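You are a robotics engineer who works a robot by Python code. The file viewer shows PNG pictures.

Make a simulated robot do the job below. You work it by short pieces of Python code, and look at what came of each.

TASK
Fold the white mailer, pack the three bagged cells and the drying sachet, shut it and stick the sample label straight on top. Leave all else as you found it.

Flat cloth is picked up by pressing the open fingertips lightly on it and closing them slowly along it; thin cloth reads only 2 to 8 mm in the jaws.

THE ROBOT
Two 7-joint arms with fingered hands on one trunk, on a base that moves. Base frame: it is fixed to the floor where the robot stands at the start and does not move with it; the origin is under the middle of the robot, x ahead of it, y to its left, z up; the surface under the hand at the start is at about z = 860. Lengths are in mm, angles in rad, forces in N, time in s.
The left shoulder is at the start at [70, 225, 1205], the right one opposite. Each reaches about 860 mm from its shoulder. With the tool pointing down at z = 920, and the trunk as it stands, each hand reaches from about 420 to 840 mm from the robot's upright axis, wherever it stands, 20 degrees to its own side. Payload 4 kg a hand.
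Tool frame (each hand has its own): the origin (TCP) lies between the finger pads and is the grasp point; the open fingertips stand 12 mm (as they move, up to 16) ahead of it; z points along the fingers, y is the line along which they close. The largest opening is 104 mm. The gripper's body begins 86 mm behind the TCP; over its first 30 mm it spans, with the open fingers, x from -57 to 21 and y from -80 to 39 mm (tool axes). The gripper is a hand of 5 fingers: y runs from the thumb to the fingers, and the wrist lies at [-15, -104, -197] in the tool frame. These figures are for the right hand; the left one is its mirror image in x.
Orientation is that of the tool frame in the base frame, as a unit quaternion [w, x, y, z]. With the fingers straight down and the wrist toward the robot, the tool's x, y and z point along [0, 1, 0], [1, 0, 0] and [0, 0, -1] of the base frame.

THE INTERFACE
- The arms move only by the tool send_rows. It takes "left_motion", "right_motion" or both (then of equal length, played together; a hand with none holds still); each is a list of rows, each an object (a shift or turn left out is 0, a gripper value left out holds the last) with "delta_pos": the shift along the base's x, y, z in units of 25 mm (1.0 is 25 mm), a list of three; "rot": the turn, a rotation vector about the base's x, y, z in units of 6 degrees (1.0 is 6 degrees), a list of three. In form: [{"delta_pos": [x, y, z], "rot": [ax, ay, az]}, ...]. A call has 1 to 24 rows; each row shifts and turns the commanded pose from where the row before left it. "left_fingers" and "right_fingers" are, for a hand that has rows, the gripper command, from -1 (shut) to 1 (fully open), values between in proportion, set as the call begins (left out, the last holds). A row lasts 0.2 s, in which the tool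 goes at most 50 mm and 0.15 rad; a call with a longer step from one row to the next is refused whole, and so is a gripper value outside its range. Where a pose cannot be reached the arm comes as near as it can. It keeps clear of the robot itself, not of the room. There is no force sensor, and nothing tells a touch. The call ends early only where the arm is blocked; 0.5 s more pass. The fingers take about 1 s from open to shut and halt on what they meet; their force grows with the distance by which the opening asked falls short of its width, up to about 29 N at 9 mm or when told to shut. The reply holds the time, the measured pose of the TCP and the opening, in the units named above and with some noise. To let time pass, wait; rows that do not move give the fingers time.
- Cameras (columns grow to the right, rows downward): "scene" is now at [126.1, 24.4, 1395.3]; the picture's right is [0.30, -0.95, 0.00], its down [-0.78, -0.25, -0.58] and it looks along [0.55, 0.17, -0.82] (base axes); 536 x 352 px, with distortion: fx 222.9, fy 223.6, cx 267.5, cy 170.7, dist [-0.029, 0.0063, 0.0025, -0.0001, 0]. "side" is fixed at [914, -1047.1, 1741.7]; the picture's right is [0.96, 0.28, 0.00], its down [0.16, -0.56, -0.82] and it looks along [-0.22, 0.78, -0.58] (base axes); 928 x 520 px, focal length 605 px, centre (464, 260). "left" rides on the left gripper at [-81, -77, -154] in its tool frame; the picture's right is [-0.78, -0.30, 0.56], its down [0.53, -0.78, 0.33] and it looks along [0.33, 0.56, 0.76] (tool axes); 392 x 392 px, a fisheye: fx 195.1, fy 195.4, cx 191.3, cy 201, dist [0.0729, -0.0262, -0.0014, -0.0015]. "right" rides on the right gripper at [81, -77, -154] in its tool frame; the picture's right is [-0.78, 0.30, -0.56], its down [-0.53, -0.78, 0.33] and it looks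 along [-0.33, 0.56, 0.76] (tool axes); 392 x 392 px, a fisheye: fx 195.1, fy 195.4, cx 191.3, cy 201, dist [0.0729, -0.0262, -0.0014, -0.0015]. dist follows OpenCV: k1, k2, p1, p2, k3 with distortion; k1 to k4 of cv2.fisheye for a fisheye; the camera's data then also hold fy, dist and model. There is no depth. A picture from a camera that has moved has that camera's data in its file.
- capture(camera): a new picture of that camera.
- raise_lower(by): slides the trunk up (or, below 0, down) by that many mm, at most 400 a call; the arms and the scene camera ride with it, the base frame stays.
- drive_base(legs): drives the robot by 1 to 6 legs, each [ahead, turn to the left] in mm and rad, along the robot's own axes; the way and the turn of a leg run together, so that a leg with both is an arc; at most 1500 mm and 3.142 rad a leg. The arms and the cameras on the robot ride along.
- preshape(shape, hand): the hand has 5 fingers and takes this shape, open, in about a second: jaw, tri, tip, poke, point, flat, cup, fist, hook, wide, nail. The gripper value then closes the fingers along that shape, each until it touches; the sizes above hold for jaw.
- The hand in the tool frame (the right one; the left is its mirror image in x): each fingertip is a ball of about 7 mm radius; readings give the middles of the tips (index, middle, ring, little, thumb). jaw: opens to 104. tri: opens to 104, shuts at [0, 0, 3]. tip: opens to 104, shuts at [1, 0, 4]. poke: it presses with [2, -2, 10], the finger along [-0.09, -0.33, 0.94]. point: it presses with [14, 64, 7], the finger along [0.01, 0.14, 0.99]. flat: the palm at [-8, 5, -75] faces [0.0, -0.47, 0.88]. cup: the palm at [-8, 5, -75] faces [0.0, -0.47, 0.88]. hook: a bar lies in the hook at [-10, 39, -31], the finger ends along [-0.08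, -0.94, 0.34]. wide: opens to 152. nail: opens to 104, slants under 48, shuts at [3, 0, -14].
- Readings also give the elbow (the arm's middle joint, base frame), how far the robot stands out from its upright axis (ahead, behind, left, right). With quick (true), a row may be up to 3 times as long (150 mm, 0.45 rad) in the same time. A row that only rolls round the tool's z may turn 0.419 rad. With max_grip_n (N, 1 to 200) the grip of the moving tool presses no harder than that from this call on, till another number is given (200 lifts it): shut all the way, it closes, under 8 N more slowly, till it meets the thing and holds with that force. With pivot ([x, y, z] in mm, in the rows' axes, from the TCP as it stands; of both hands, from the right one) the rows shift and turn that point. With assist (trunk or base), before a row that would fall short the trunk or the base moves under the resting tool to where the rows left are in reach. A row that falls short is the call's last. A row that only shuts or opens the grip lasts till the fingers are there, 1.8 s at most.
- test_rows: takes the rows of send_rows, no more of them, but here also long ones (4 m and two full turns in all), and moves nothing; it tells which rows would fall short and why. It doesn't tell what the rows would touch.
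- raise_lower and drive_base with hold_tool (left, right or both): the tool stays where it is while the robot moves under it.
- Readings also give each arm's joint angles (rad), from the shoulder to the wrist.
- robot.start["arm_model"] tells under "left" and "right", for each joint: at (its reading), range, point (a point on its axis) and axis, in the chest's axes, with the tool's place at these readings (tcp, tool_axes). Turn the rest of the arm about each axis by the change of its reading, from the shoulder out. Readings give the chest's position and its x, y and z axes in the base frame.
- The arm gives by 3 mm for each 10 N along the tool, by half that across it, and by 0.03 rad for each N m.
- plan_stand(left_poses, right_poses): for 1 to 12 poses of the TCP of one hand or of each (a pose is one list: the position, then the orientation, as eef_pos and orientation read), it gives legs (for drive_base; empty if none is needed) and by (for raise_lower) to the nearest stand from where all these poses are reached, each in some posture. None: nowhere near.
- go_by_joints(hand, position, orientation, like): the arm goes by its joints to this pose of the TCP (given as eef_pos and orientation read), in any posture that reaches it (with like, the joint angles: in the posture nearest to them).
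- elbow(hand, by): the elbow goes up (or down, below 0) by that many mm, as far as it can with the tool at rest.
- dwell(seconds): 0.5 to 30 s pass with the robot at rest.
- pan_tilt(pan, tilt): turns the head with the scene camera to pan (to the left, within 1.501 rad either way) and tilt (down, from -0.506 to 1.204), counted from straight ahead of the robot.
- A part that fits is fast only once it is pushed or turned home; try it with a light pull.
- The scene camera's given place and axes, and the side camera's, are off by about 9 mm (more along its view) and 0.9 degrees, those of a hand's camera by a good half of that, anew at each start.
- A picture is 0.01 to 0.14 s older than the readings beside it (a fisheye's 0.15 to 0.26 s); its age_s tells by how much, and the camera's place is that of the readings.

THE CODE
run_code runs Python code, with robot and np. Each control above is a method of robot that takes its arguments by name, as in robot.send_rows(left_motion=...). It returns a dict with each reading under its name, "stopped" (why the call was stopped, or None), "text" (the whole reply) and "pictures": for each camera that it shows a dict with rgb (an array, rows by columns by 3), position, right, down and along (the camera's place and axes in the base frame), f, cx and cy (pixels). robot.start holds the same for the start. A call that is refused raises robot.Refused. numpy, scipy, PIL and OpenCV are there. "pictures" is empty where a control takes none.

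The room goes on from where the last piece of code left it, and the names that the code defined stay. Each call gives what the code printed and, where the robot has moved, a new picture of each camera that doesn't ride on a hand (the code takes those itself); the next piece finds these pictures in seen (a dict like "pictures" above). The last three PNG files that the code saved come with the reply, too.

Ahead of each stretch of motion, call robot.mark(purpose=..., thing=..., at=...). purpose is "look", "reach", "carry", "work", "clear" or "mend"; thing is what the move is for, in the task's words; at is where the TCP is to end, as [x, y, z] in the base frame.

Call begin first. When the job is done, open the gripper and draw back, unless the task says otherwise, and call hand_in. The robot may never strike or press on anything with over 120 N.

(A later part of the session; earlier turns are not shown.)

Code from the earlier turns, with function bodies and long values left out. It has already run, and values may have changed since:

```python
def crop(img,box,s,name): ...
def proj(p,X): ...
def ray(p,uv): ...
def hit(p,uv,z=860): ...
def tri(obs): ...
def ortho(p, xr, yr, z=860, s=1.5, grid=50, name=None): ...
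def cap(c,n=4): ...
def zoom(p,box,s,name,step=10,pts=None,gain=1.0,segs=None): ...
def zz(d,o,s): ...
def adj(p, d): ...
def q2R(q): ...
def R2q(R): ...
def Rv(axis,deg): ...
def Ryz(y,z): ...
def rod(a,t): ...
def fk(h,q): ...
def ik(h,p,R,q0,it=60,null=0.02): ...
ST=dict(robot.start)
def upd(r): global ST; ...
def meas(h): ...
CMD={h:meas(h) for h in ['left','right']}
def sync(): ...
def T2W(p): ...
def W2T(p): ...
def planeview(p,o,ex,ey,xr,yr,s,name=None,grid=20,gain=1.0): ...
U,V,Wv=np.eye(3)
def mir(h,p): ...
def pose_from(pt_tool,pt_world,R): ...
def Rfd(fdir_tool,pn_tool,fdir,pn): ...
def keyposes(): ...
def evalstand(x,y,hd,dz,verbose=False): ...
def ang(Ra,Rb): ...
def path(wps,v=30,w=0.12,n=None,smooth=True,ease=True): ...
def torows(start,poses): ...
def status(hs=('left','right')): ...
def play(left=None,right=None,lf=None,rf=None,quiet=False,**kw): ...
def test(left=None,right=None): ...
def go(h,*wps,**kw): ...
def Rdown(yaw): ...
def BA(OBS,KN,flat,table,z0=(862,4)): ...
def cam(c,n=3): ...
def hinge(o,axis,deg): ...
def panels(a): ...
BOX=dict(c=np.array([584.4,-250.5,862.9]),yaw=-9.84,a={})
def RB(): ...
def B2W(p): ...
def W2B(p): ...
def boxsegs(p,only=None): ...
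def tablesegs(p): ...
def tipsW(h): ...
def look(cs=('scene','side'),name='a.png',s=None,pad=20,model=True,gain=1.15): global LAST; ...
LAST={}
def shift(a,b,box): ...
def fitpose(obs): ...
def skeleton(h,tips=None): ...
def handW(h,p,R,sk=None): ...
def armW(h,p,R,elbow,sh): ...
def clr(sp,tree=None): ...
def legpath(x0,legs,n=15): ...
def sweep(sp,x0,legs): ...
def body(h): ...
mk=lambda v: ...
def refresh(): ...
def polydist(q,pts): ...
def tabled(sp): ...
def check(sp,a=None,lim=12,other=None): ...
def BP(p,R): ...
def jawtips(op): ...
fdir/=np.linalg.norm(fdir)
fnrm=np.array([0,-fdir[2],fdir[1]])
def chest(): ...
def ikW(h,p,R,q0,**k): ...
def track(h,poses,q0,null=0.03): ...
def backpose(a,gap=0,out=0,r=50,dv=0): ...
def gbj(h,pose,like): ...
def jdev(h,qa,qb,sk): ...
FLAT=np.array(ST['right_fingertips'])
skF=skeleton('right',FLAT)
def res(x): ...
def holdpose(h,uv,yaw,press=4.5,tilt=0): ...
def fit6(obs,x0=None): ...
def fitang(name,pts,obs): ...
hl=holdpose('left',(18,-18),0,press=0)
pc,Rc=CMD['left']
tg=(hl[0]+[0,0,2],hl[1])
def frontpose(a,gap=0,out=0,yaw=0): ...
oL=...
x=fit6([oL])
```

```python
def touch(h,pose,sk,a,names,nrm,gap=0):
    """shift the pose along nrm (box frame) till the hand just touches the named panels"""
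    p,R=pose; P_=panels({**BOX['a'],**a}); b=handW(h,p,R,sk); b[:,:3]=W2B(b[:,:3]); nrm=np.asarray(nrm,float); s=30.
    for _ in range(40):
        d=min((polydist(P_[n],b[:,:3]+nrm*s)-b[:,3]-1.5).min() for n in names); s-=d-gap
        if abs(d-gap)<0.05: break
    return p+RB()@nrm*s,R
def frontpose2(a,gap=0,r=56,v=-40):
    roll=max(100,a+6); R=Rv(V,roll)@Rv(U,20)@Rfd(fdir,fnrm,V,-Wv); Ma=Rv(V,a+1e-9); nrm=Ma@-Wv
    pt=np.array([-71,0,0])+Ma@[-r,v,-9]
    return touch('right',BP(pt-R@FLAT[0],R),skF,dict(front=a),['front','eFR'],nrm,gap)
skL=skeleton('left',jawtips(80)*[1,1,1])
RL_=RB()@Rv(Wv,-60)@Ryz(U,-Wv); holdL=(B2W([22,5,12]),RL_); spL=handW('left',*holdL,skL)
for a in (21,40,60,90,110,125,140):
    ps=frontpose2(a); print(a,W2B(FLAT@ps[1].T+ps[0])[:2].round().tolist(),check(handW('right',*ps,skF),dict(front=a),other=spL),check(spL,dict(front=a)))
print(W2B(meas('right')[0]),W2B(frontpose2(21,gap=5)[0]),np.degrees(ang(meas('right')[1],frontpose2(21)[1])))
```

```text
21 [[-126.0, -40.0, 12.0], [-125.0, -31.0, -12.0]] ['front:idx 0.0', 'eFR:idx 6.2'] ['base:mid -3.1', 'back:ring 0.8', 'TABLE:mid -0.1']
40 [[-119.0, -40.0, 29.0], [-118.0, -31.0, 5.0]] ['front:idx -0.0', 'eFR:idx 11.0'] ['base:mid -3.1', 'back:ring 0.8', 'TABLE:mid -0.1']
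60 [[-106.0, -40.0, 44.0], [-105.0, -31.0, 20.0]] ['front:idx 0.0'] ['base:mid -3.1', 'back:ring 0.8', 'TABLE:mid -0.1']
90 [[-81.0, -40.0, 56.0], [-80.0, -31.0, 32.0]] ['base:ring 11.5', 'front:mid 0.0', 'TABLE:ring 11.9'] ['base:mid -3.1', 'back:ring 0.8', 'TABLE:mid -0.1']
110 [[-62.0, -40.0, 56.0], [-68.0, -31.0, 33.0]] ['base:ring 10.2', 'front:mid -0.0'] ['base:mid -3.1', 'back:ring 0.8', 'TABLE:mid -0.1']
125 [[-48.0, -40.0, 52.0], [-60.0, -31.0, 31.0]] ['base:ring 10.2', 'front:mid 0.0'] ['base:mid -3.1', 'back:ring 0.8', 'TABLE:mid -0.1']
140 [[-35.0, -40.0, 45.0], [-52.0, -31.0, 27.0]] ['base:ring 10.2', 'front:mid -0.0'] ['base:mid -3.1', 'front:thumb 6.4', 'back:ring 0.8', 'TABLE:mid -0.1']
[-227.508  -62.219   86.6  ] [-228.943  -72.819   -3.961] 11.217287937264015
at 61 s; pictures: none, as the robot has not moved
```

```python
def frontpose2(a,gap=0,r=57,v=-42):
    roll=max(112,a+20); R=Rv(V,roll)@Rv(U,20)@Rfd(fdir,fnrm,V,-Wv); Ma=Rv(V,a+1e-9); nrm=Ma@-Wv
    pt=np.array([-71,0,0])+Ma@[-r,v,-9]
    return touch('right',BP(pt-R@FLAT[0],R),skF,dict(front=a),['front','eFR'],nrm,gap)
RL_=RB()@Rv(Wv,-55)@Ryz(U,-Wv); hov=(B2W([27,-3,20]),RL_); skL=skeleton('left',jawtips(94)); spL=handW('left',hov[0]-[0,0,6],RL_,skL)
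for a in (21,60,90,125,140):
    ps=frontpose2(a); print(a,W2B(FLAT@ps[1].T+ps[0])[:2].round().tolist(),check(handW('right',*ps,skF),dict(front=a),other=spL),check(spL,dict(front=a)))
st=frontpose2(16,gap=3); pc,Rc=CMD['right']; dU=RB()@U
pR_=go('right',(pc-dU*22,Rc),(st[0]-dU*36+[0,0,5],st[1]),st,v=20)
pc,Rc=CMD['left']; pL_=go('left',(pc+[0,0,8],Rc@Rv(Wv,8)),hov,n=len(pR_))
for a,b in zip(pL_,pR_): print(check(handW('right',*b,skF),lim=8,other=handW('left',*a,skL)),end=' ')
r=test(left=pL_,right=pR_+[frontpose2(a) for a in (21,40,60,80,100,125)])
```

```text
21 [[-136.0, -42.0, -10.0], [-140.0, -33.0, -34.0]] ['front:thumb 0.0'] ['base:mid 0.1', 'back:mid 1.1', 'TABLE:mid 3.1']
60 [[-107.0, -42.0, 45.0], [-111.0, -33.0, 21.0]] ['front:idx 0.0'] ['base:mid 0.1', 'back:mid 1.1', 'TABLE:mid 3.1']
90 [[-79.0, -42.0, 57.0], [-84.0, -33.0, 33.0]] ['front:idx -0.0'] ['base:mid 0.1', 'back:mid 1.1', 'TABLE:mid 3.1']
125 [[-45.0, -42.0, 52.0], [-62.0, -33.0, 34.0]] ['front:idx 0.0'] ['base:mid 0.1', 'back:mid 1.1', 'TABLE:mid 3.1']
140 [[-33.0, -42.0, 43.0], [-53.0, -33.0, 30.0]] ['front:idx 0.0'] ['base:mid 0.1', 'front:thumb 6.0', 'back:mid 1.1', 'TABLE:mid 3.1']
[] [] [] [] [] [] [] [] [] every row is in reach
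left fingertips at the last pose, as now bent (base frame): [[507.0, -436.0, 881.0], [510.0, -420.0, 881.0], [513.0, -404.0, 885.0], [519.0, -389.0, 897.0], [467.0, -423.0, 882.0]]
right fingertips at the last pose, as now bent (base frame): [[462.0, -505.0, 911.0], [444.0, -510.0, 895.0], [435.0, -529.0, 887.0], [431.0, -564.0, 885.0], [499.0, -527.0, 947.0]]
at 61 s; pictures: scene, side
```

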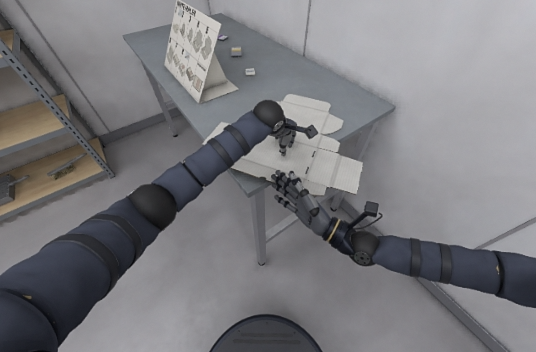

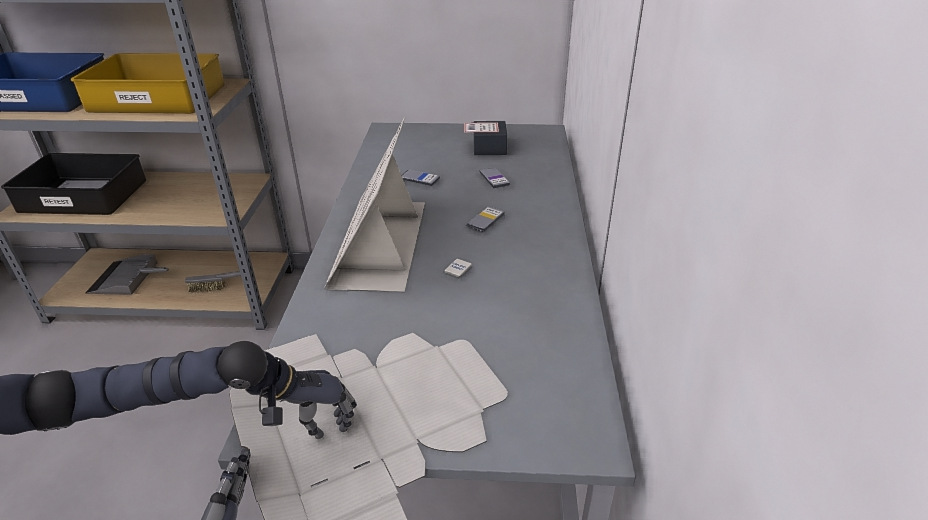

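```python
def touch(h,pose,sk,a,names,nrm,gap=0,s0=12):
    p,R=pose; P_=panels({**BOX['a'],**a}); b=handW(h,p,R,sk); b[:,:3]=W2B(b[:,:3]); nrm=np.asarray(nrm,float); s=float(s0)
    for _ in range(40):
        d=min((polydist(P_[n],b[:,:3]+nrm*s)-b[:,3]-1.5).min() for n in names); s-=d-gap
        if abs(d-gap)<0.05: break
    return p+RB()@nrm*s,R
def frontpose2(a,gap=0,r=57,v=-42):
    roll=np.interp(a,[16,60,90,125,150],[85,98,112,145,165]); R=Rv(V,roll)@Rv(U,20)@Rfd(fdir,fnrm,V,-Wv); Ma=Rv(V,a+1e-9); nrm=Ma@-Wv
    pt=np.array([-71,0,0])+Ma@[-r,v,-9]
    return touch('right',BP(pt-R@FLAT[0],R),skF,dict(front=a),['front','eFR'],nrm,gap)
for a in (16,21,40,60): ps=frontpose2(a); print(a,W2B(FLAT@ps[1].T+ps[0])[:2].round().tolist(),check(handW('right',*ps,skF),dict(front=a),lim=15))
st=frontpose2(16,gap=2); pc,Rc=CMD['right']
pR_=go('right',(pc-dU*22,Rc),(st[0]-dU*34+[0,0,5],st[1]),st,v=20)
pc,Rc=CMD['left']; pL_=go('left',(pc+[0,0,8],Rc@Rv(Wv,8)),hov,n=len(pR_))
for a,b in zip(pL_,pR_): print(check(handW('right',*b,skF),lim=8,other=handW('left',*a,skL)),end=' ')
robot.mark(purpose='mend',thing='white mailer front wall',at=[float(x) for x in st[0].round()])
play(left=pL_,right=pR_,lf=0.8); print(ST['left_fingertips']); print(W2B(tipsW('left')).round(1))
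look(('left','side'))
```

```text
16 [[-128.0, -42.0, 8.0], [-121.0, -33.0, -16.0]] ['front:idx 0.0', 'eFR:idx 8.6']
21 [[-127.0, -42.0, 12.0], [-121.0, -33.0, -11.0]] ['front:idx -0.0', 'eFR:idx 9.5']
40 [[-120.0, -42.0, 30.0], [-116.0, -33.0, 6.0]] ['front:idx 0.0', 'eFR:idx 12.7']
60 [[-107.0, -42.0, 45.0], [-105.0, -33.0, 21.0]] ['front:idx 0.0']
[] [] [] [] [] [] [] [] ['front:idx 7.1'] ["left joints allow a turn about the tool's z of: [0.175, -2.094]", "right joints allow a turn about the tool's z of: [1.222, -5.934]"]
t 63.3 rows 9
left T [192.8  77.5 884.3] err [-0.2  0.5  2.8] rot [-0.1  0.2 -0.1] gap 93.7 elbowT [-170.  -13. 1093.] q [ 1.18 -0.07 -0.86  0.57  1.26 -1.18 -0.96]
right T [  19.9 -115.2  846.2] err [ 0.6 -0.6 -0.4] rot [ 0.1  0.  -0. ] gap 0.0 elbowT [ 256. -510. 1031.] q [ 0.75  0.81 -1.73  1.63  0.81  0.65  1.5 ]
[[-5.6, 54.0, 3.9], [11.6, 54.2, 4.3], [28.0, 54.2, 0.3], [42.4, 51.3, -16.1], [0.4, -54.9, 3.1]]
[[ 53.4 -49.9  18.8]
 [ 67.6 -40.3  18.3]
 [ 81.1 -30.9  22.3]
 [ 91.3 -20.3  38.6]
 [ -3.9  42.8  19.8]]
left box (0, 0, 392, 392) scale 2.041
side box (208, 312, 527, 520) scale 3.135
at 63 s; pictures: scene, side, a.png
```

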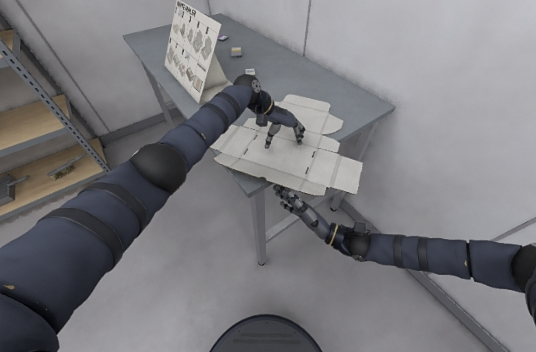

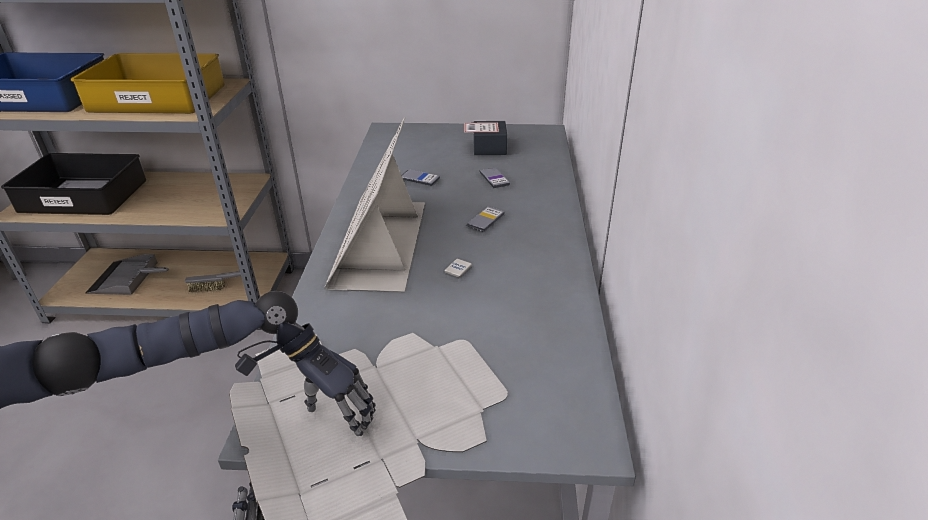

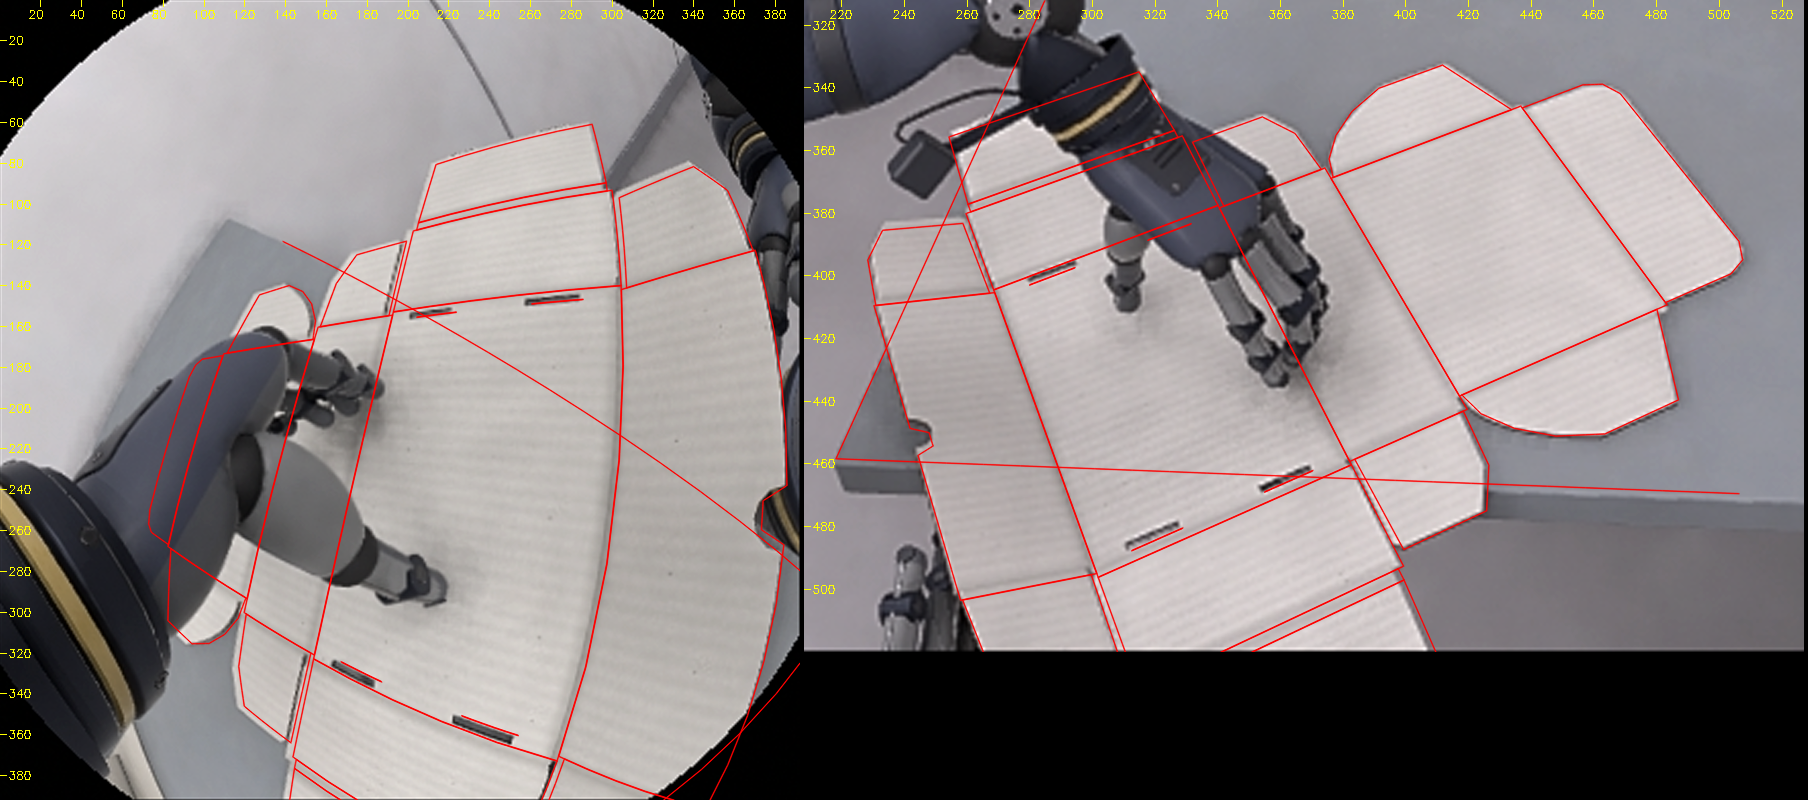

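```python
CMD['left']=(meas('left')[0],CMD['left'][1])
hl=holdpose('left',(25,-5),-55,press=8,tilt=-0.3)
play(left=go('left',hl,n=4)); print(W2B(tipsW('left')).round(1),ST['left_fingertips'])
robot.mark(purpose='work',thing='white mailer front wall',at=[float(x) for x in frontpose2(125)[0].round()])
play(right=path([CMD['right']]+[frontpose2(a) for a in np.linspace(21,85,12)],v=10,w=0.08)); status(['left']); print(W2B(tipsW('left')).round(1))
BOX['a']['front']=85
look(('left','side'))
```

```text
["left joints allow a turn about the tool's z of: [0.0, -2.094]"]
t 64.5 rows 4
left T [194.8  73.9 873.6] err [ 2.5 -0.3  7.6] rot [ 0.  -0.5 -0.1] gap 93.6 elbowT [-178.   -7. 1093.] q [ 1.18 -0.03 -1.03  0.58  1.44 -1.09 -0.96]
[[ 53.3 -54.2   9.5]
 [ 66.2 -44.2   8.8]
 [ 80.9 -35.1  13.2]
 [ 90.8 -24.2  29.6]
 [ -4.3  39.3   7.2]] [[-5.6, 54.0, 3.9], [10.7, 53.2, 4.6], [28.0, 54.2, 0.3], [42.4, 51.3, -16.1], [0.6, -55.6, 3.6]]
["right joints allow a turn about the tool's z of: [0.698, -2.269]"]
t 67.4 rows 12
right T [ 54.2 -92.  938.1] err [-2.7 -0.6  0.6] rot [-0.4  0.4  0.2] gap 0.0 elbowT [ 282. -509. 1088.] q [ 1.01  0.92 -1.82  1.81  0.92  0.53  1.99]
left T [195.2  73.5 874.1] err [ 2.9 -0.7  8.1] rot [ 0.2 -0.  -0.1] gap 94.3 elbowT [-176.   -7. 1096.] q [ 1.19 -0.04 -1.04  0.58  1.44 -1.09 -0.95]
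[[ 53.4 -54.6   9.5]
 [ 65.3 -43.3   9.6]
 [ 81.  -35.6  13.2]
 [ 91.9 -25.5  29.3]
 [ -1.   35.1   7.7]]
left box (0, 0, 392, 392) scale 2.041
side box (232, 312, 527, 520) scale 3.39
at 67 s; pictures: scene, side, a.png
```

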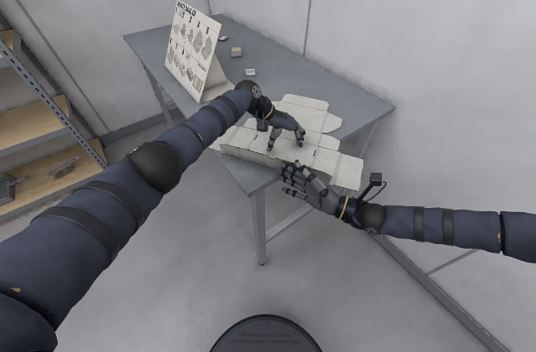

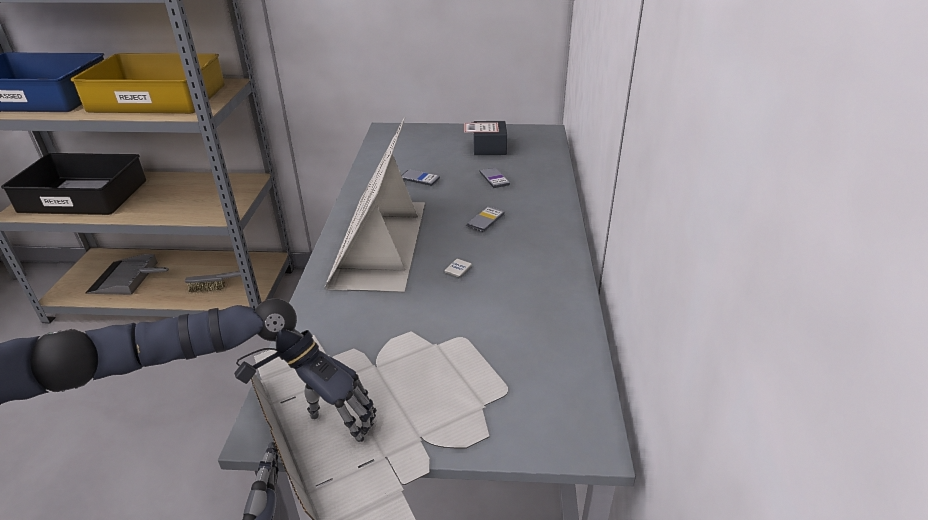

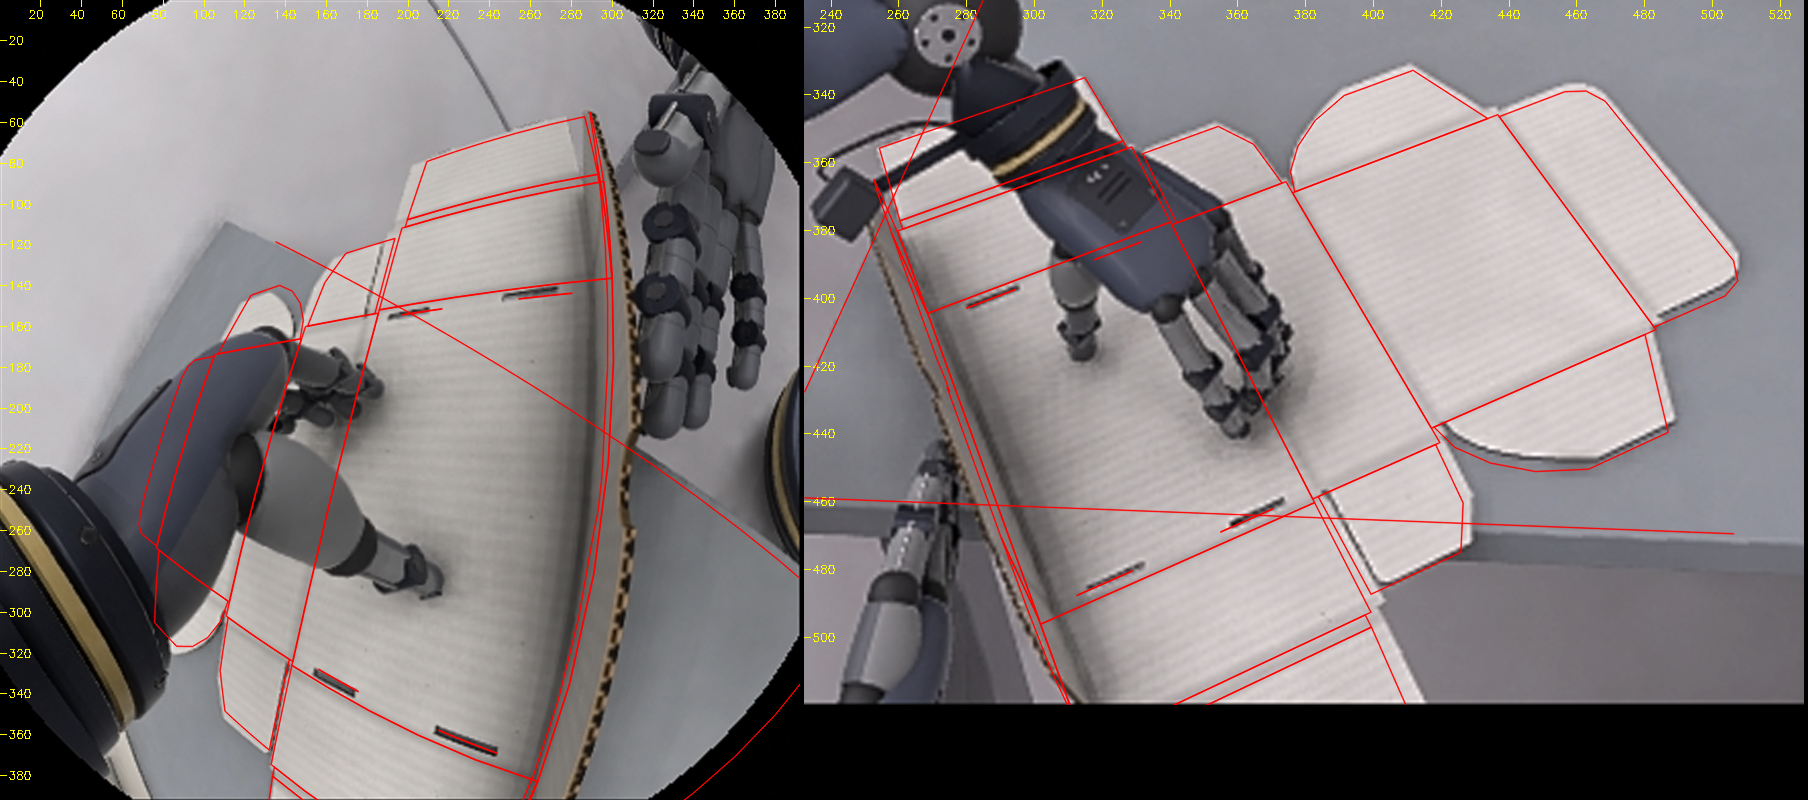

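```python
sL=2.041
oL=(LAST['left'],zz(dict(sRB=(408,314),sRF=(531,294),sLF=(466,741),sLB=(335,683)),(0,0),sL))
x=fit6([oL]); BOX['c'][:2]=x[:2]; BOX['yaw']=x[3]
fitang('front',[('front',2),('front',5)],[(LAST['left'],(627/sL,447/sL)),(LAST['left'],(632/sL,527/sL))])
print(ST['right_fingertips']); print(W2B(tipsW('right')).round(1))
pc,Rc=CMD['left']
pR_=path([CMD['right']]+[frontpose2(a,r=58,v=-36) for a in np.linspace(88,133,10)],v=8,w=0.08)
play(left=go('left',(pc-[0,0,3],Rc),n=2),right=pR_); print(W2B(tipsW('left')).round(1))
BOX['a']['front']=125
look(('left','side')); look(('right',),'b.png',s=3)
```

```text
rms 0.17 T [170.9  68.1 861.5] yawT 33.4 tilt [-0.6 -0.4]
front [76.1] [ 2.7 -3.3 -2.3 -0.1]
[[13.4, 95.7, -22.8], [-11.1, 105.6, -20.3], [-31.9, 98.4, -24.6], [-54.0, 70.9, -29.6], [40.9, 56.3, -46.5]]
[[ -93.5  -37.7   57.2]
 [ -95.3  -30.2   31.9]
 [-106.1  -37.5   13.6]
 [-133.1  -56.2   -0.1]
 [-103.5  -79.    89.9]]
["left joints allow a turn about the tool's z of: [0.0, -2.094]", "right joints allow a turn about the tool's z of: [0.0, -2.618]"]
t 71.0 rows 15
left T [195.4  73.4 874.1] err [ 3.  -0.8 11.1] rot [ 0.3  0.  -0.1] gap 92.3 elbowT [-174.   -5. 1102.] q [ 1.21 -0.03 -1.11  0.57  1.52 -1.07 -0.96]
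right T [129.2 -43.6 991.4] err [-1.4 -2.7  5. ] rot [0.  0.2 0.3] gap 0.0 elbowT [ 300. -468. 1156.] q [ 1.37  0.85 -2.09  1.66  0.87  0.65  3.01]
[[ 48.3 -57.3   9.4]
 [ 60.3 -45.4  10.2]
 [ 76.5 -39.   13.2]
 [ 87.6 -29.4  29.3]
 [ -3.6  36.6   9.2]]
left box (0, 0, 392, 392) scale 2.041
side box (232, 310, 526, 520) scale 3.401
right box (0, 0, 392, 392) scale 3
at 71 s; pictures: scene, side, a.png, b.png
```

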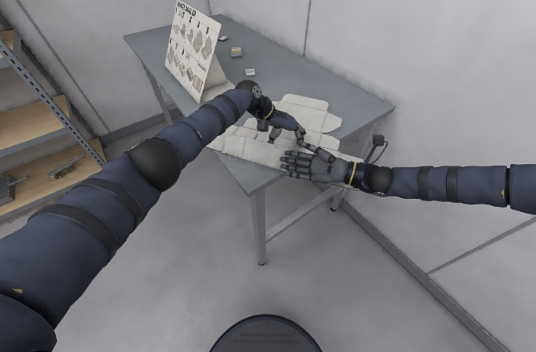

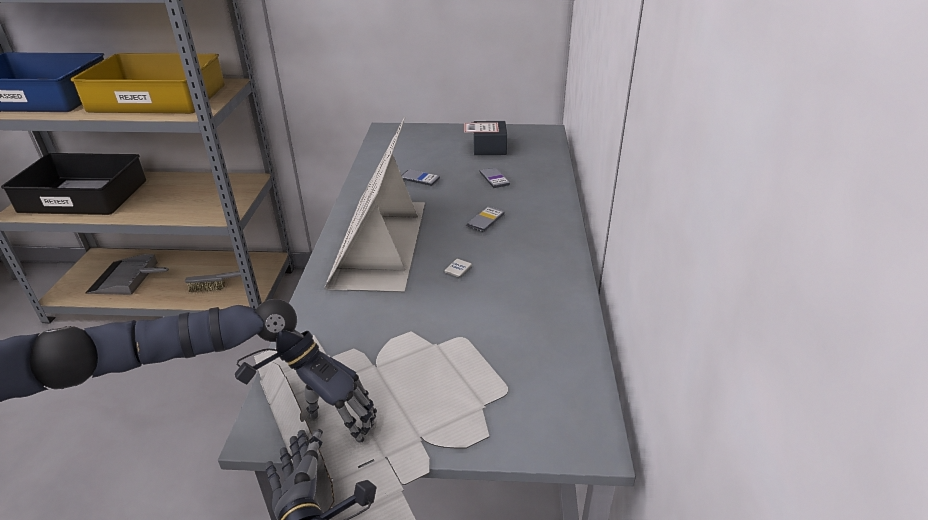

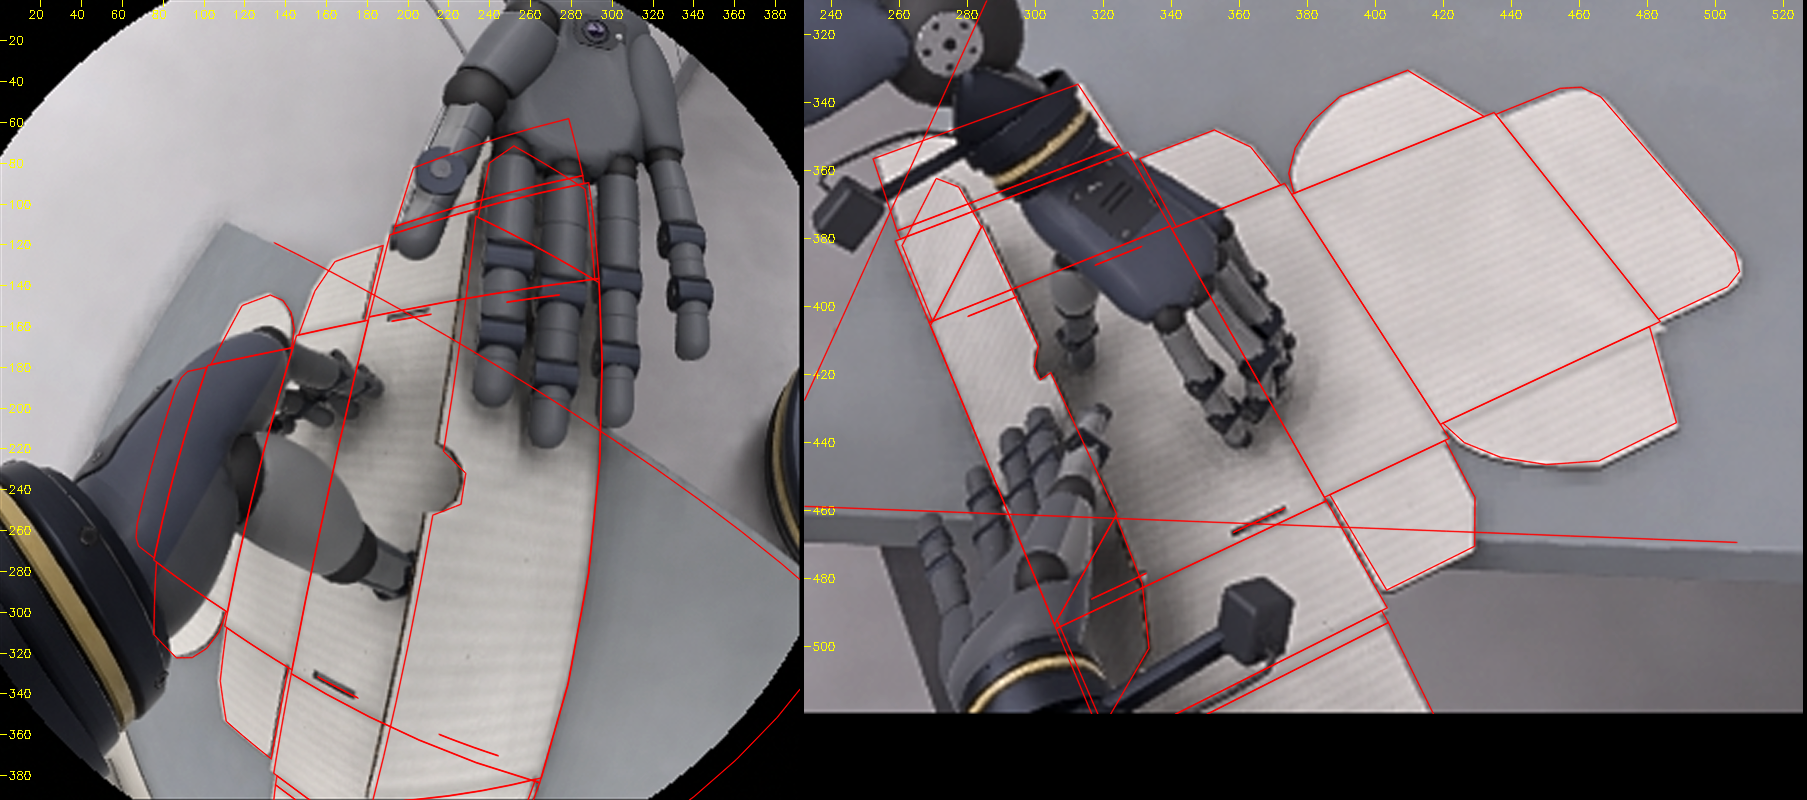

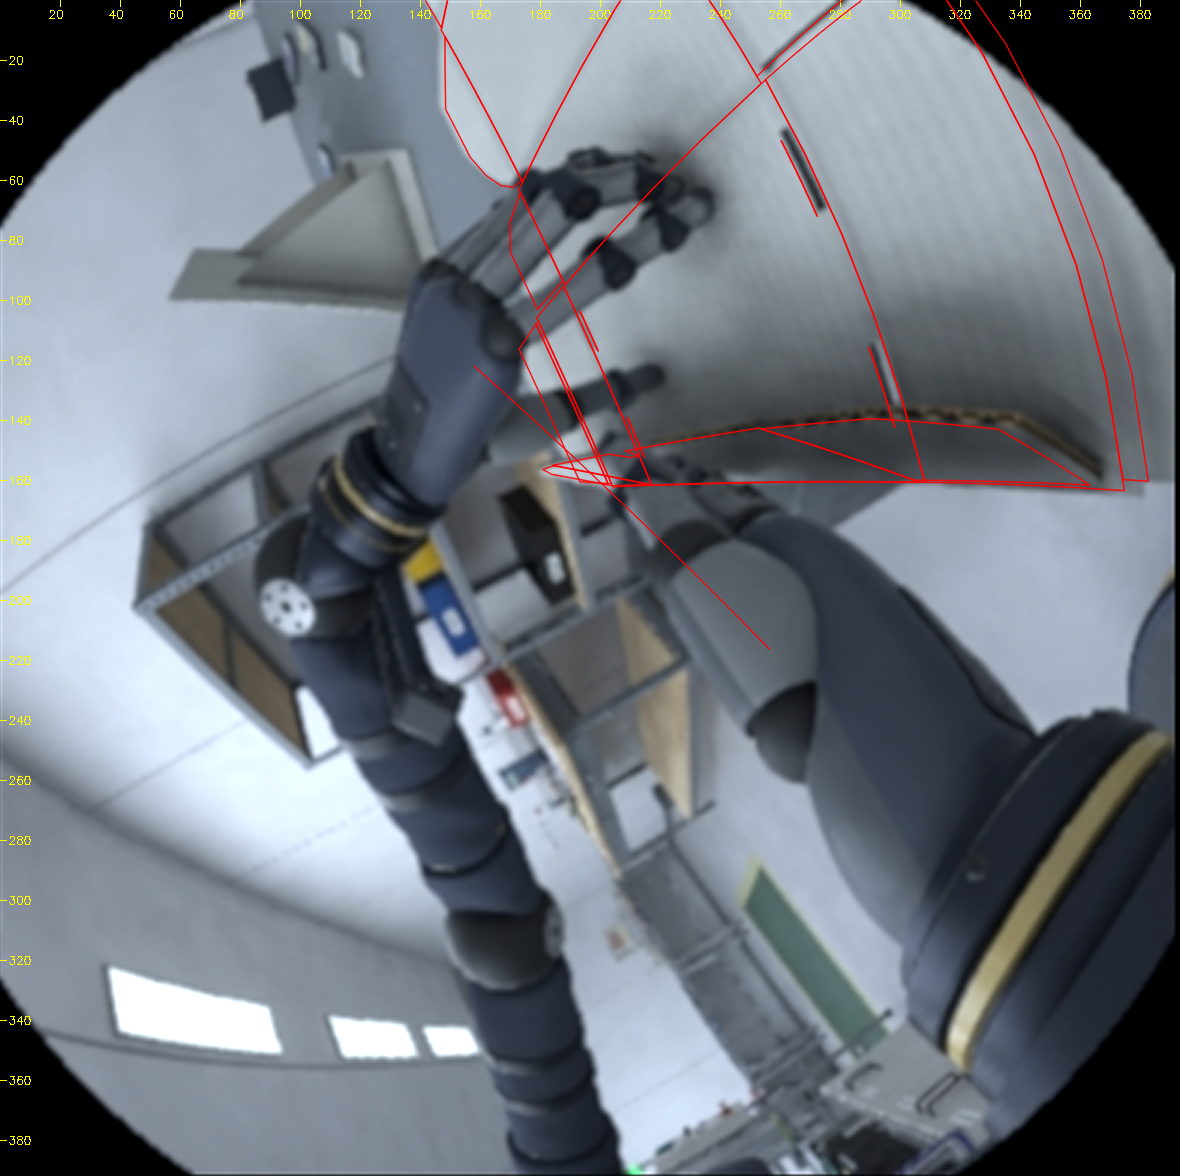

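```python
robot.mark(purpose='clear',thing='white mailer front wall',at=[float(x) for x in frontpose2(68,r=58,v=-36)[0].round()])
play(right=path([CMD['right']]+[frontpose2(a,r=58,v=-36) for a in np.linspace(125,68,8)],v=14,w=0.12)); print(W2B(tipsW('right')).round(1),ST['right_fingertips'])
BOX['a']['front']=85
look(('left',),s=3.2); look(('right','side'),'b.png')
```

```text
["right joints allow a turn about the tool's z of: [0.873, -2.094]"]
t 74.2 rows 10
right T [ 45.2 -95.8 919. ] err [-0.5  1.  -0.1] rot [ 0.2 -0.1 -0.3] gap 0.0 elbowT [ 283. -507. 1080.] q [ 0.98  0.88 -1.83  1.76  0.87  0.57  1.87]
[[-104.1  -34.6   50.6]
 [-100.1  -26.4   26.8]
 [-107.8  -33.9    7.1]
 [-129.5  -54.9  -10.6]
 [-115.8  -75.6   83. ]] [[11.4, 93.8, -22.3], [-11.1, 105.6, -20.3], [-31.9, 98.4, -24.6], [-53.6, 72.0, -32.5], [40.9, 56.3, -46.5]]
left box (0, 0, 392, 392) scale 3.2
right box (0, 0, 392, 392) scale 2.041
side box (231, 310, 526, 520) scale 3.39
at 74 s; pictures: scene, side, a.png, b.png
```

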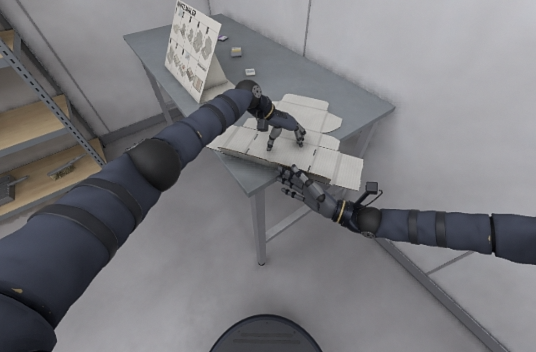

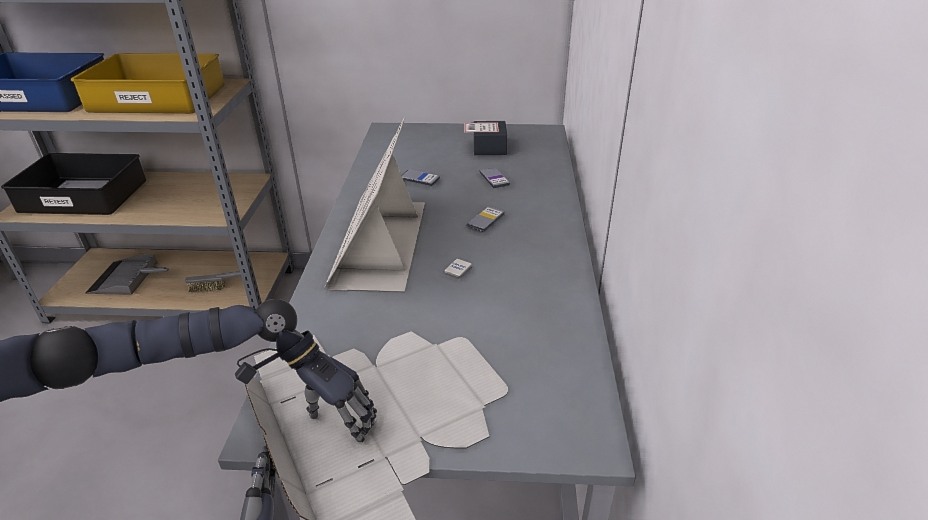

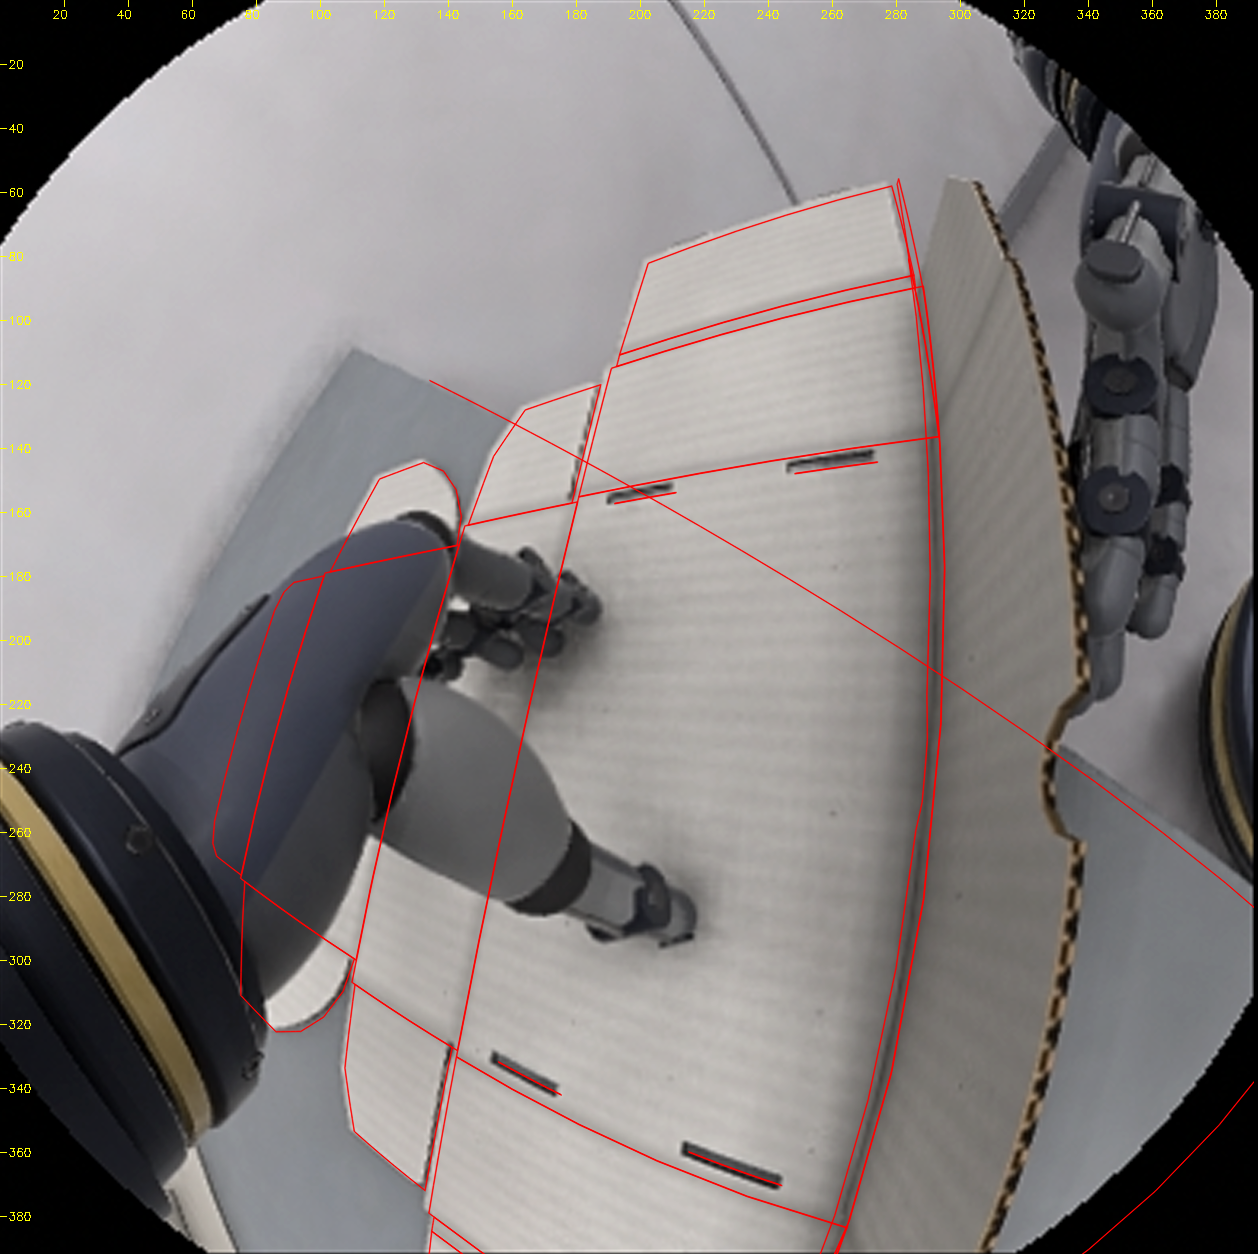

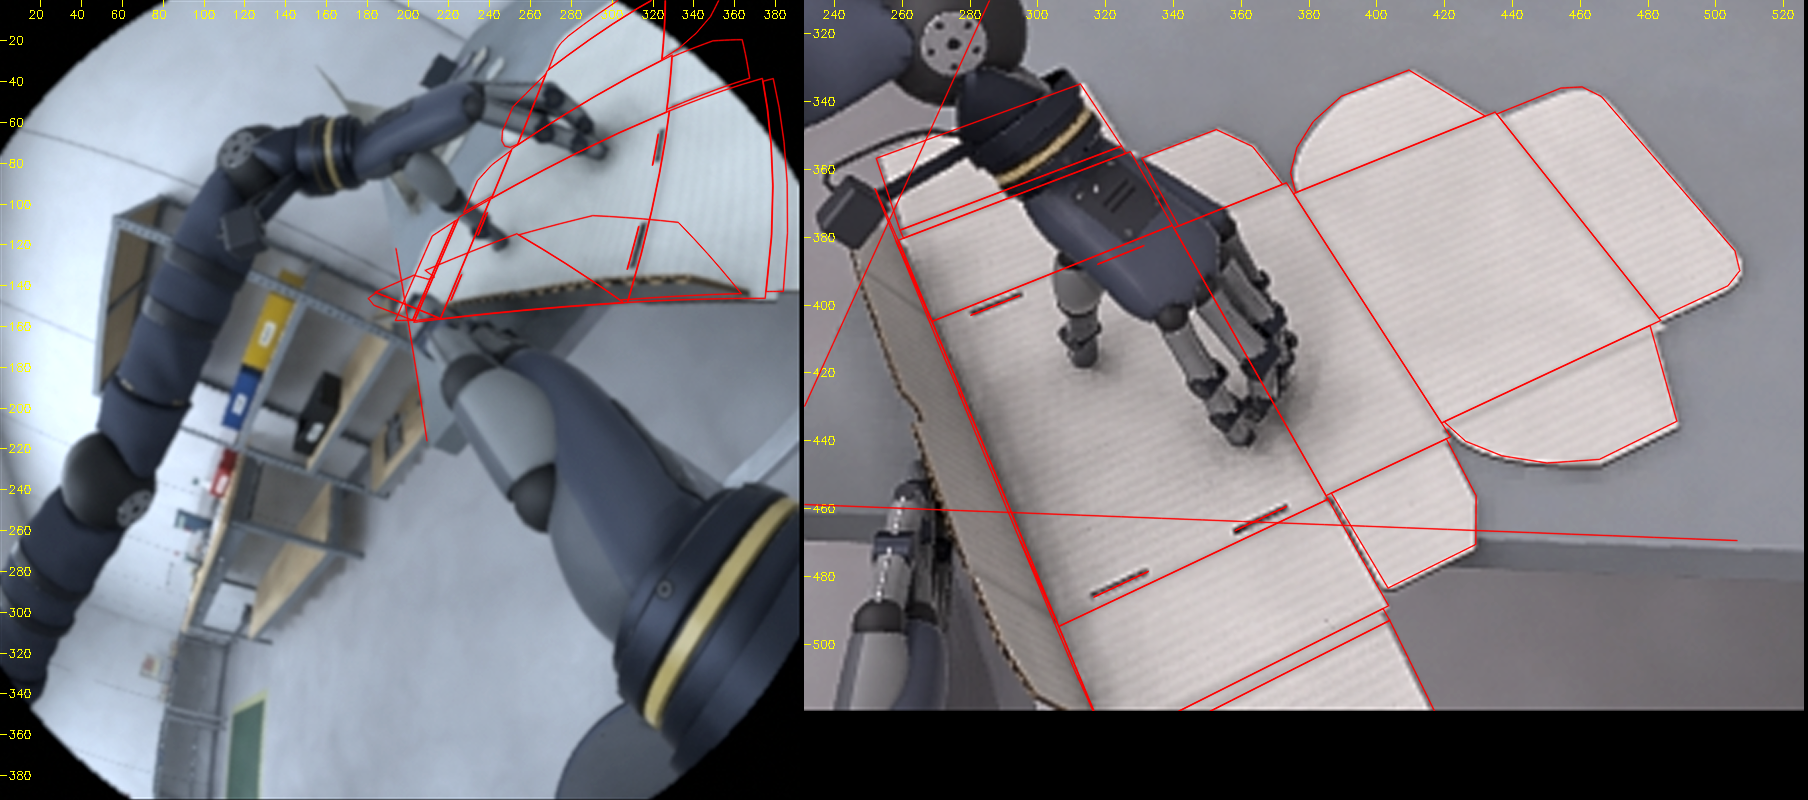

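```python
fitang('front',[('front',2),('front',5)],[(LAST['left'],(1086/3.2,690/3.2)),(LAST['left'],(1079/3.2,842/3.2))])
play(right=path([CMD['right']]+[frontpose2(a,r=58,v=-38) for a in np.linspace(62,45,4)],v=10,w=0.12)); print(W2B(tipsW('right')).round(1),ST['right_fingertips'])
look(('left',),s=3.2)
```

```text
front [64.6] [-0.8  5.4  0.   0.5]
["right joints allow a turn about the tool's z of: [1.047, -2.094]"]
t 75.5 rows 5
right T [  30.7 -107.9  889.9] err [-1.6  0.3 -0.1] rot [ 0.2  0.1 -0. ] gap 0.0 elbowT [ 274. -507. 1060.] q [ 0.89  0.86 -1.79  1.72  0.84  0.61  1.7 ]
[[-123.   -36.2   34.2]
 [-115.7  -27.9   11.2]
 [-120.6  -35.4   -9.3]
 [-138.   -55.8  -30.3]
 [-138.8  -77.2   64.6]] [[11.4, 93.8, -22.3], [-11.1, 105.6, -20.3], [-31.9, 98.4, -24.6], [-53.9, 73.7, -32.7], [40.9, 56.3, -46.5]]
left box (0, 0, 392, 392) scale 3.2
at 76 s; pictures: scene, side, a.png
```

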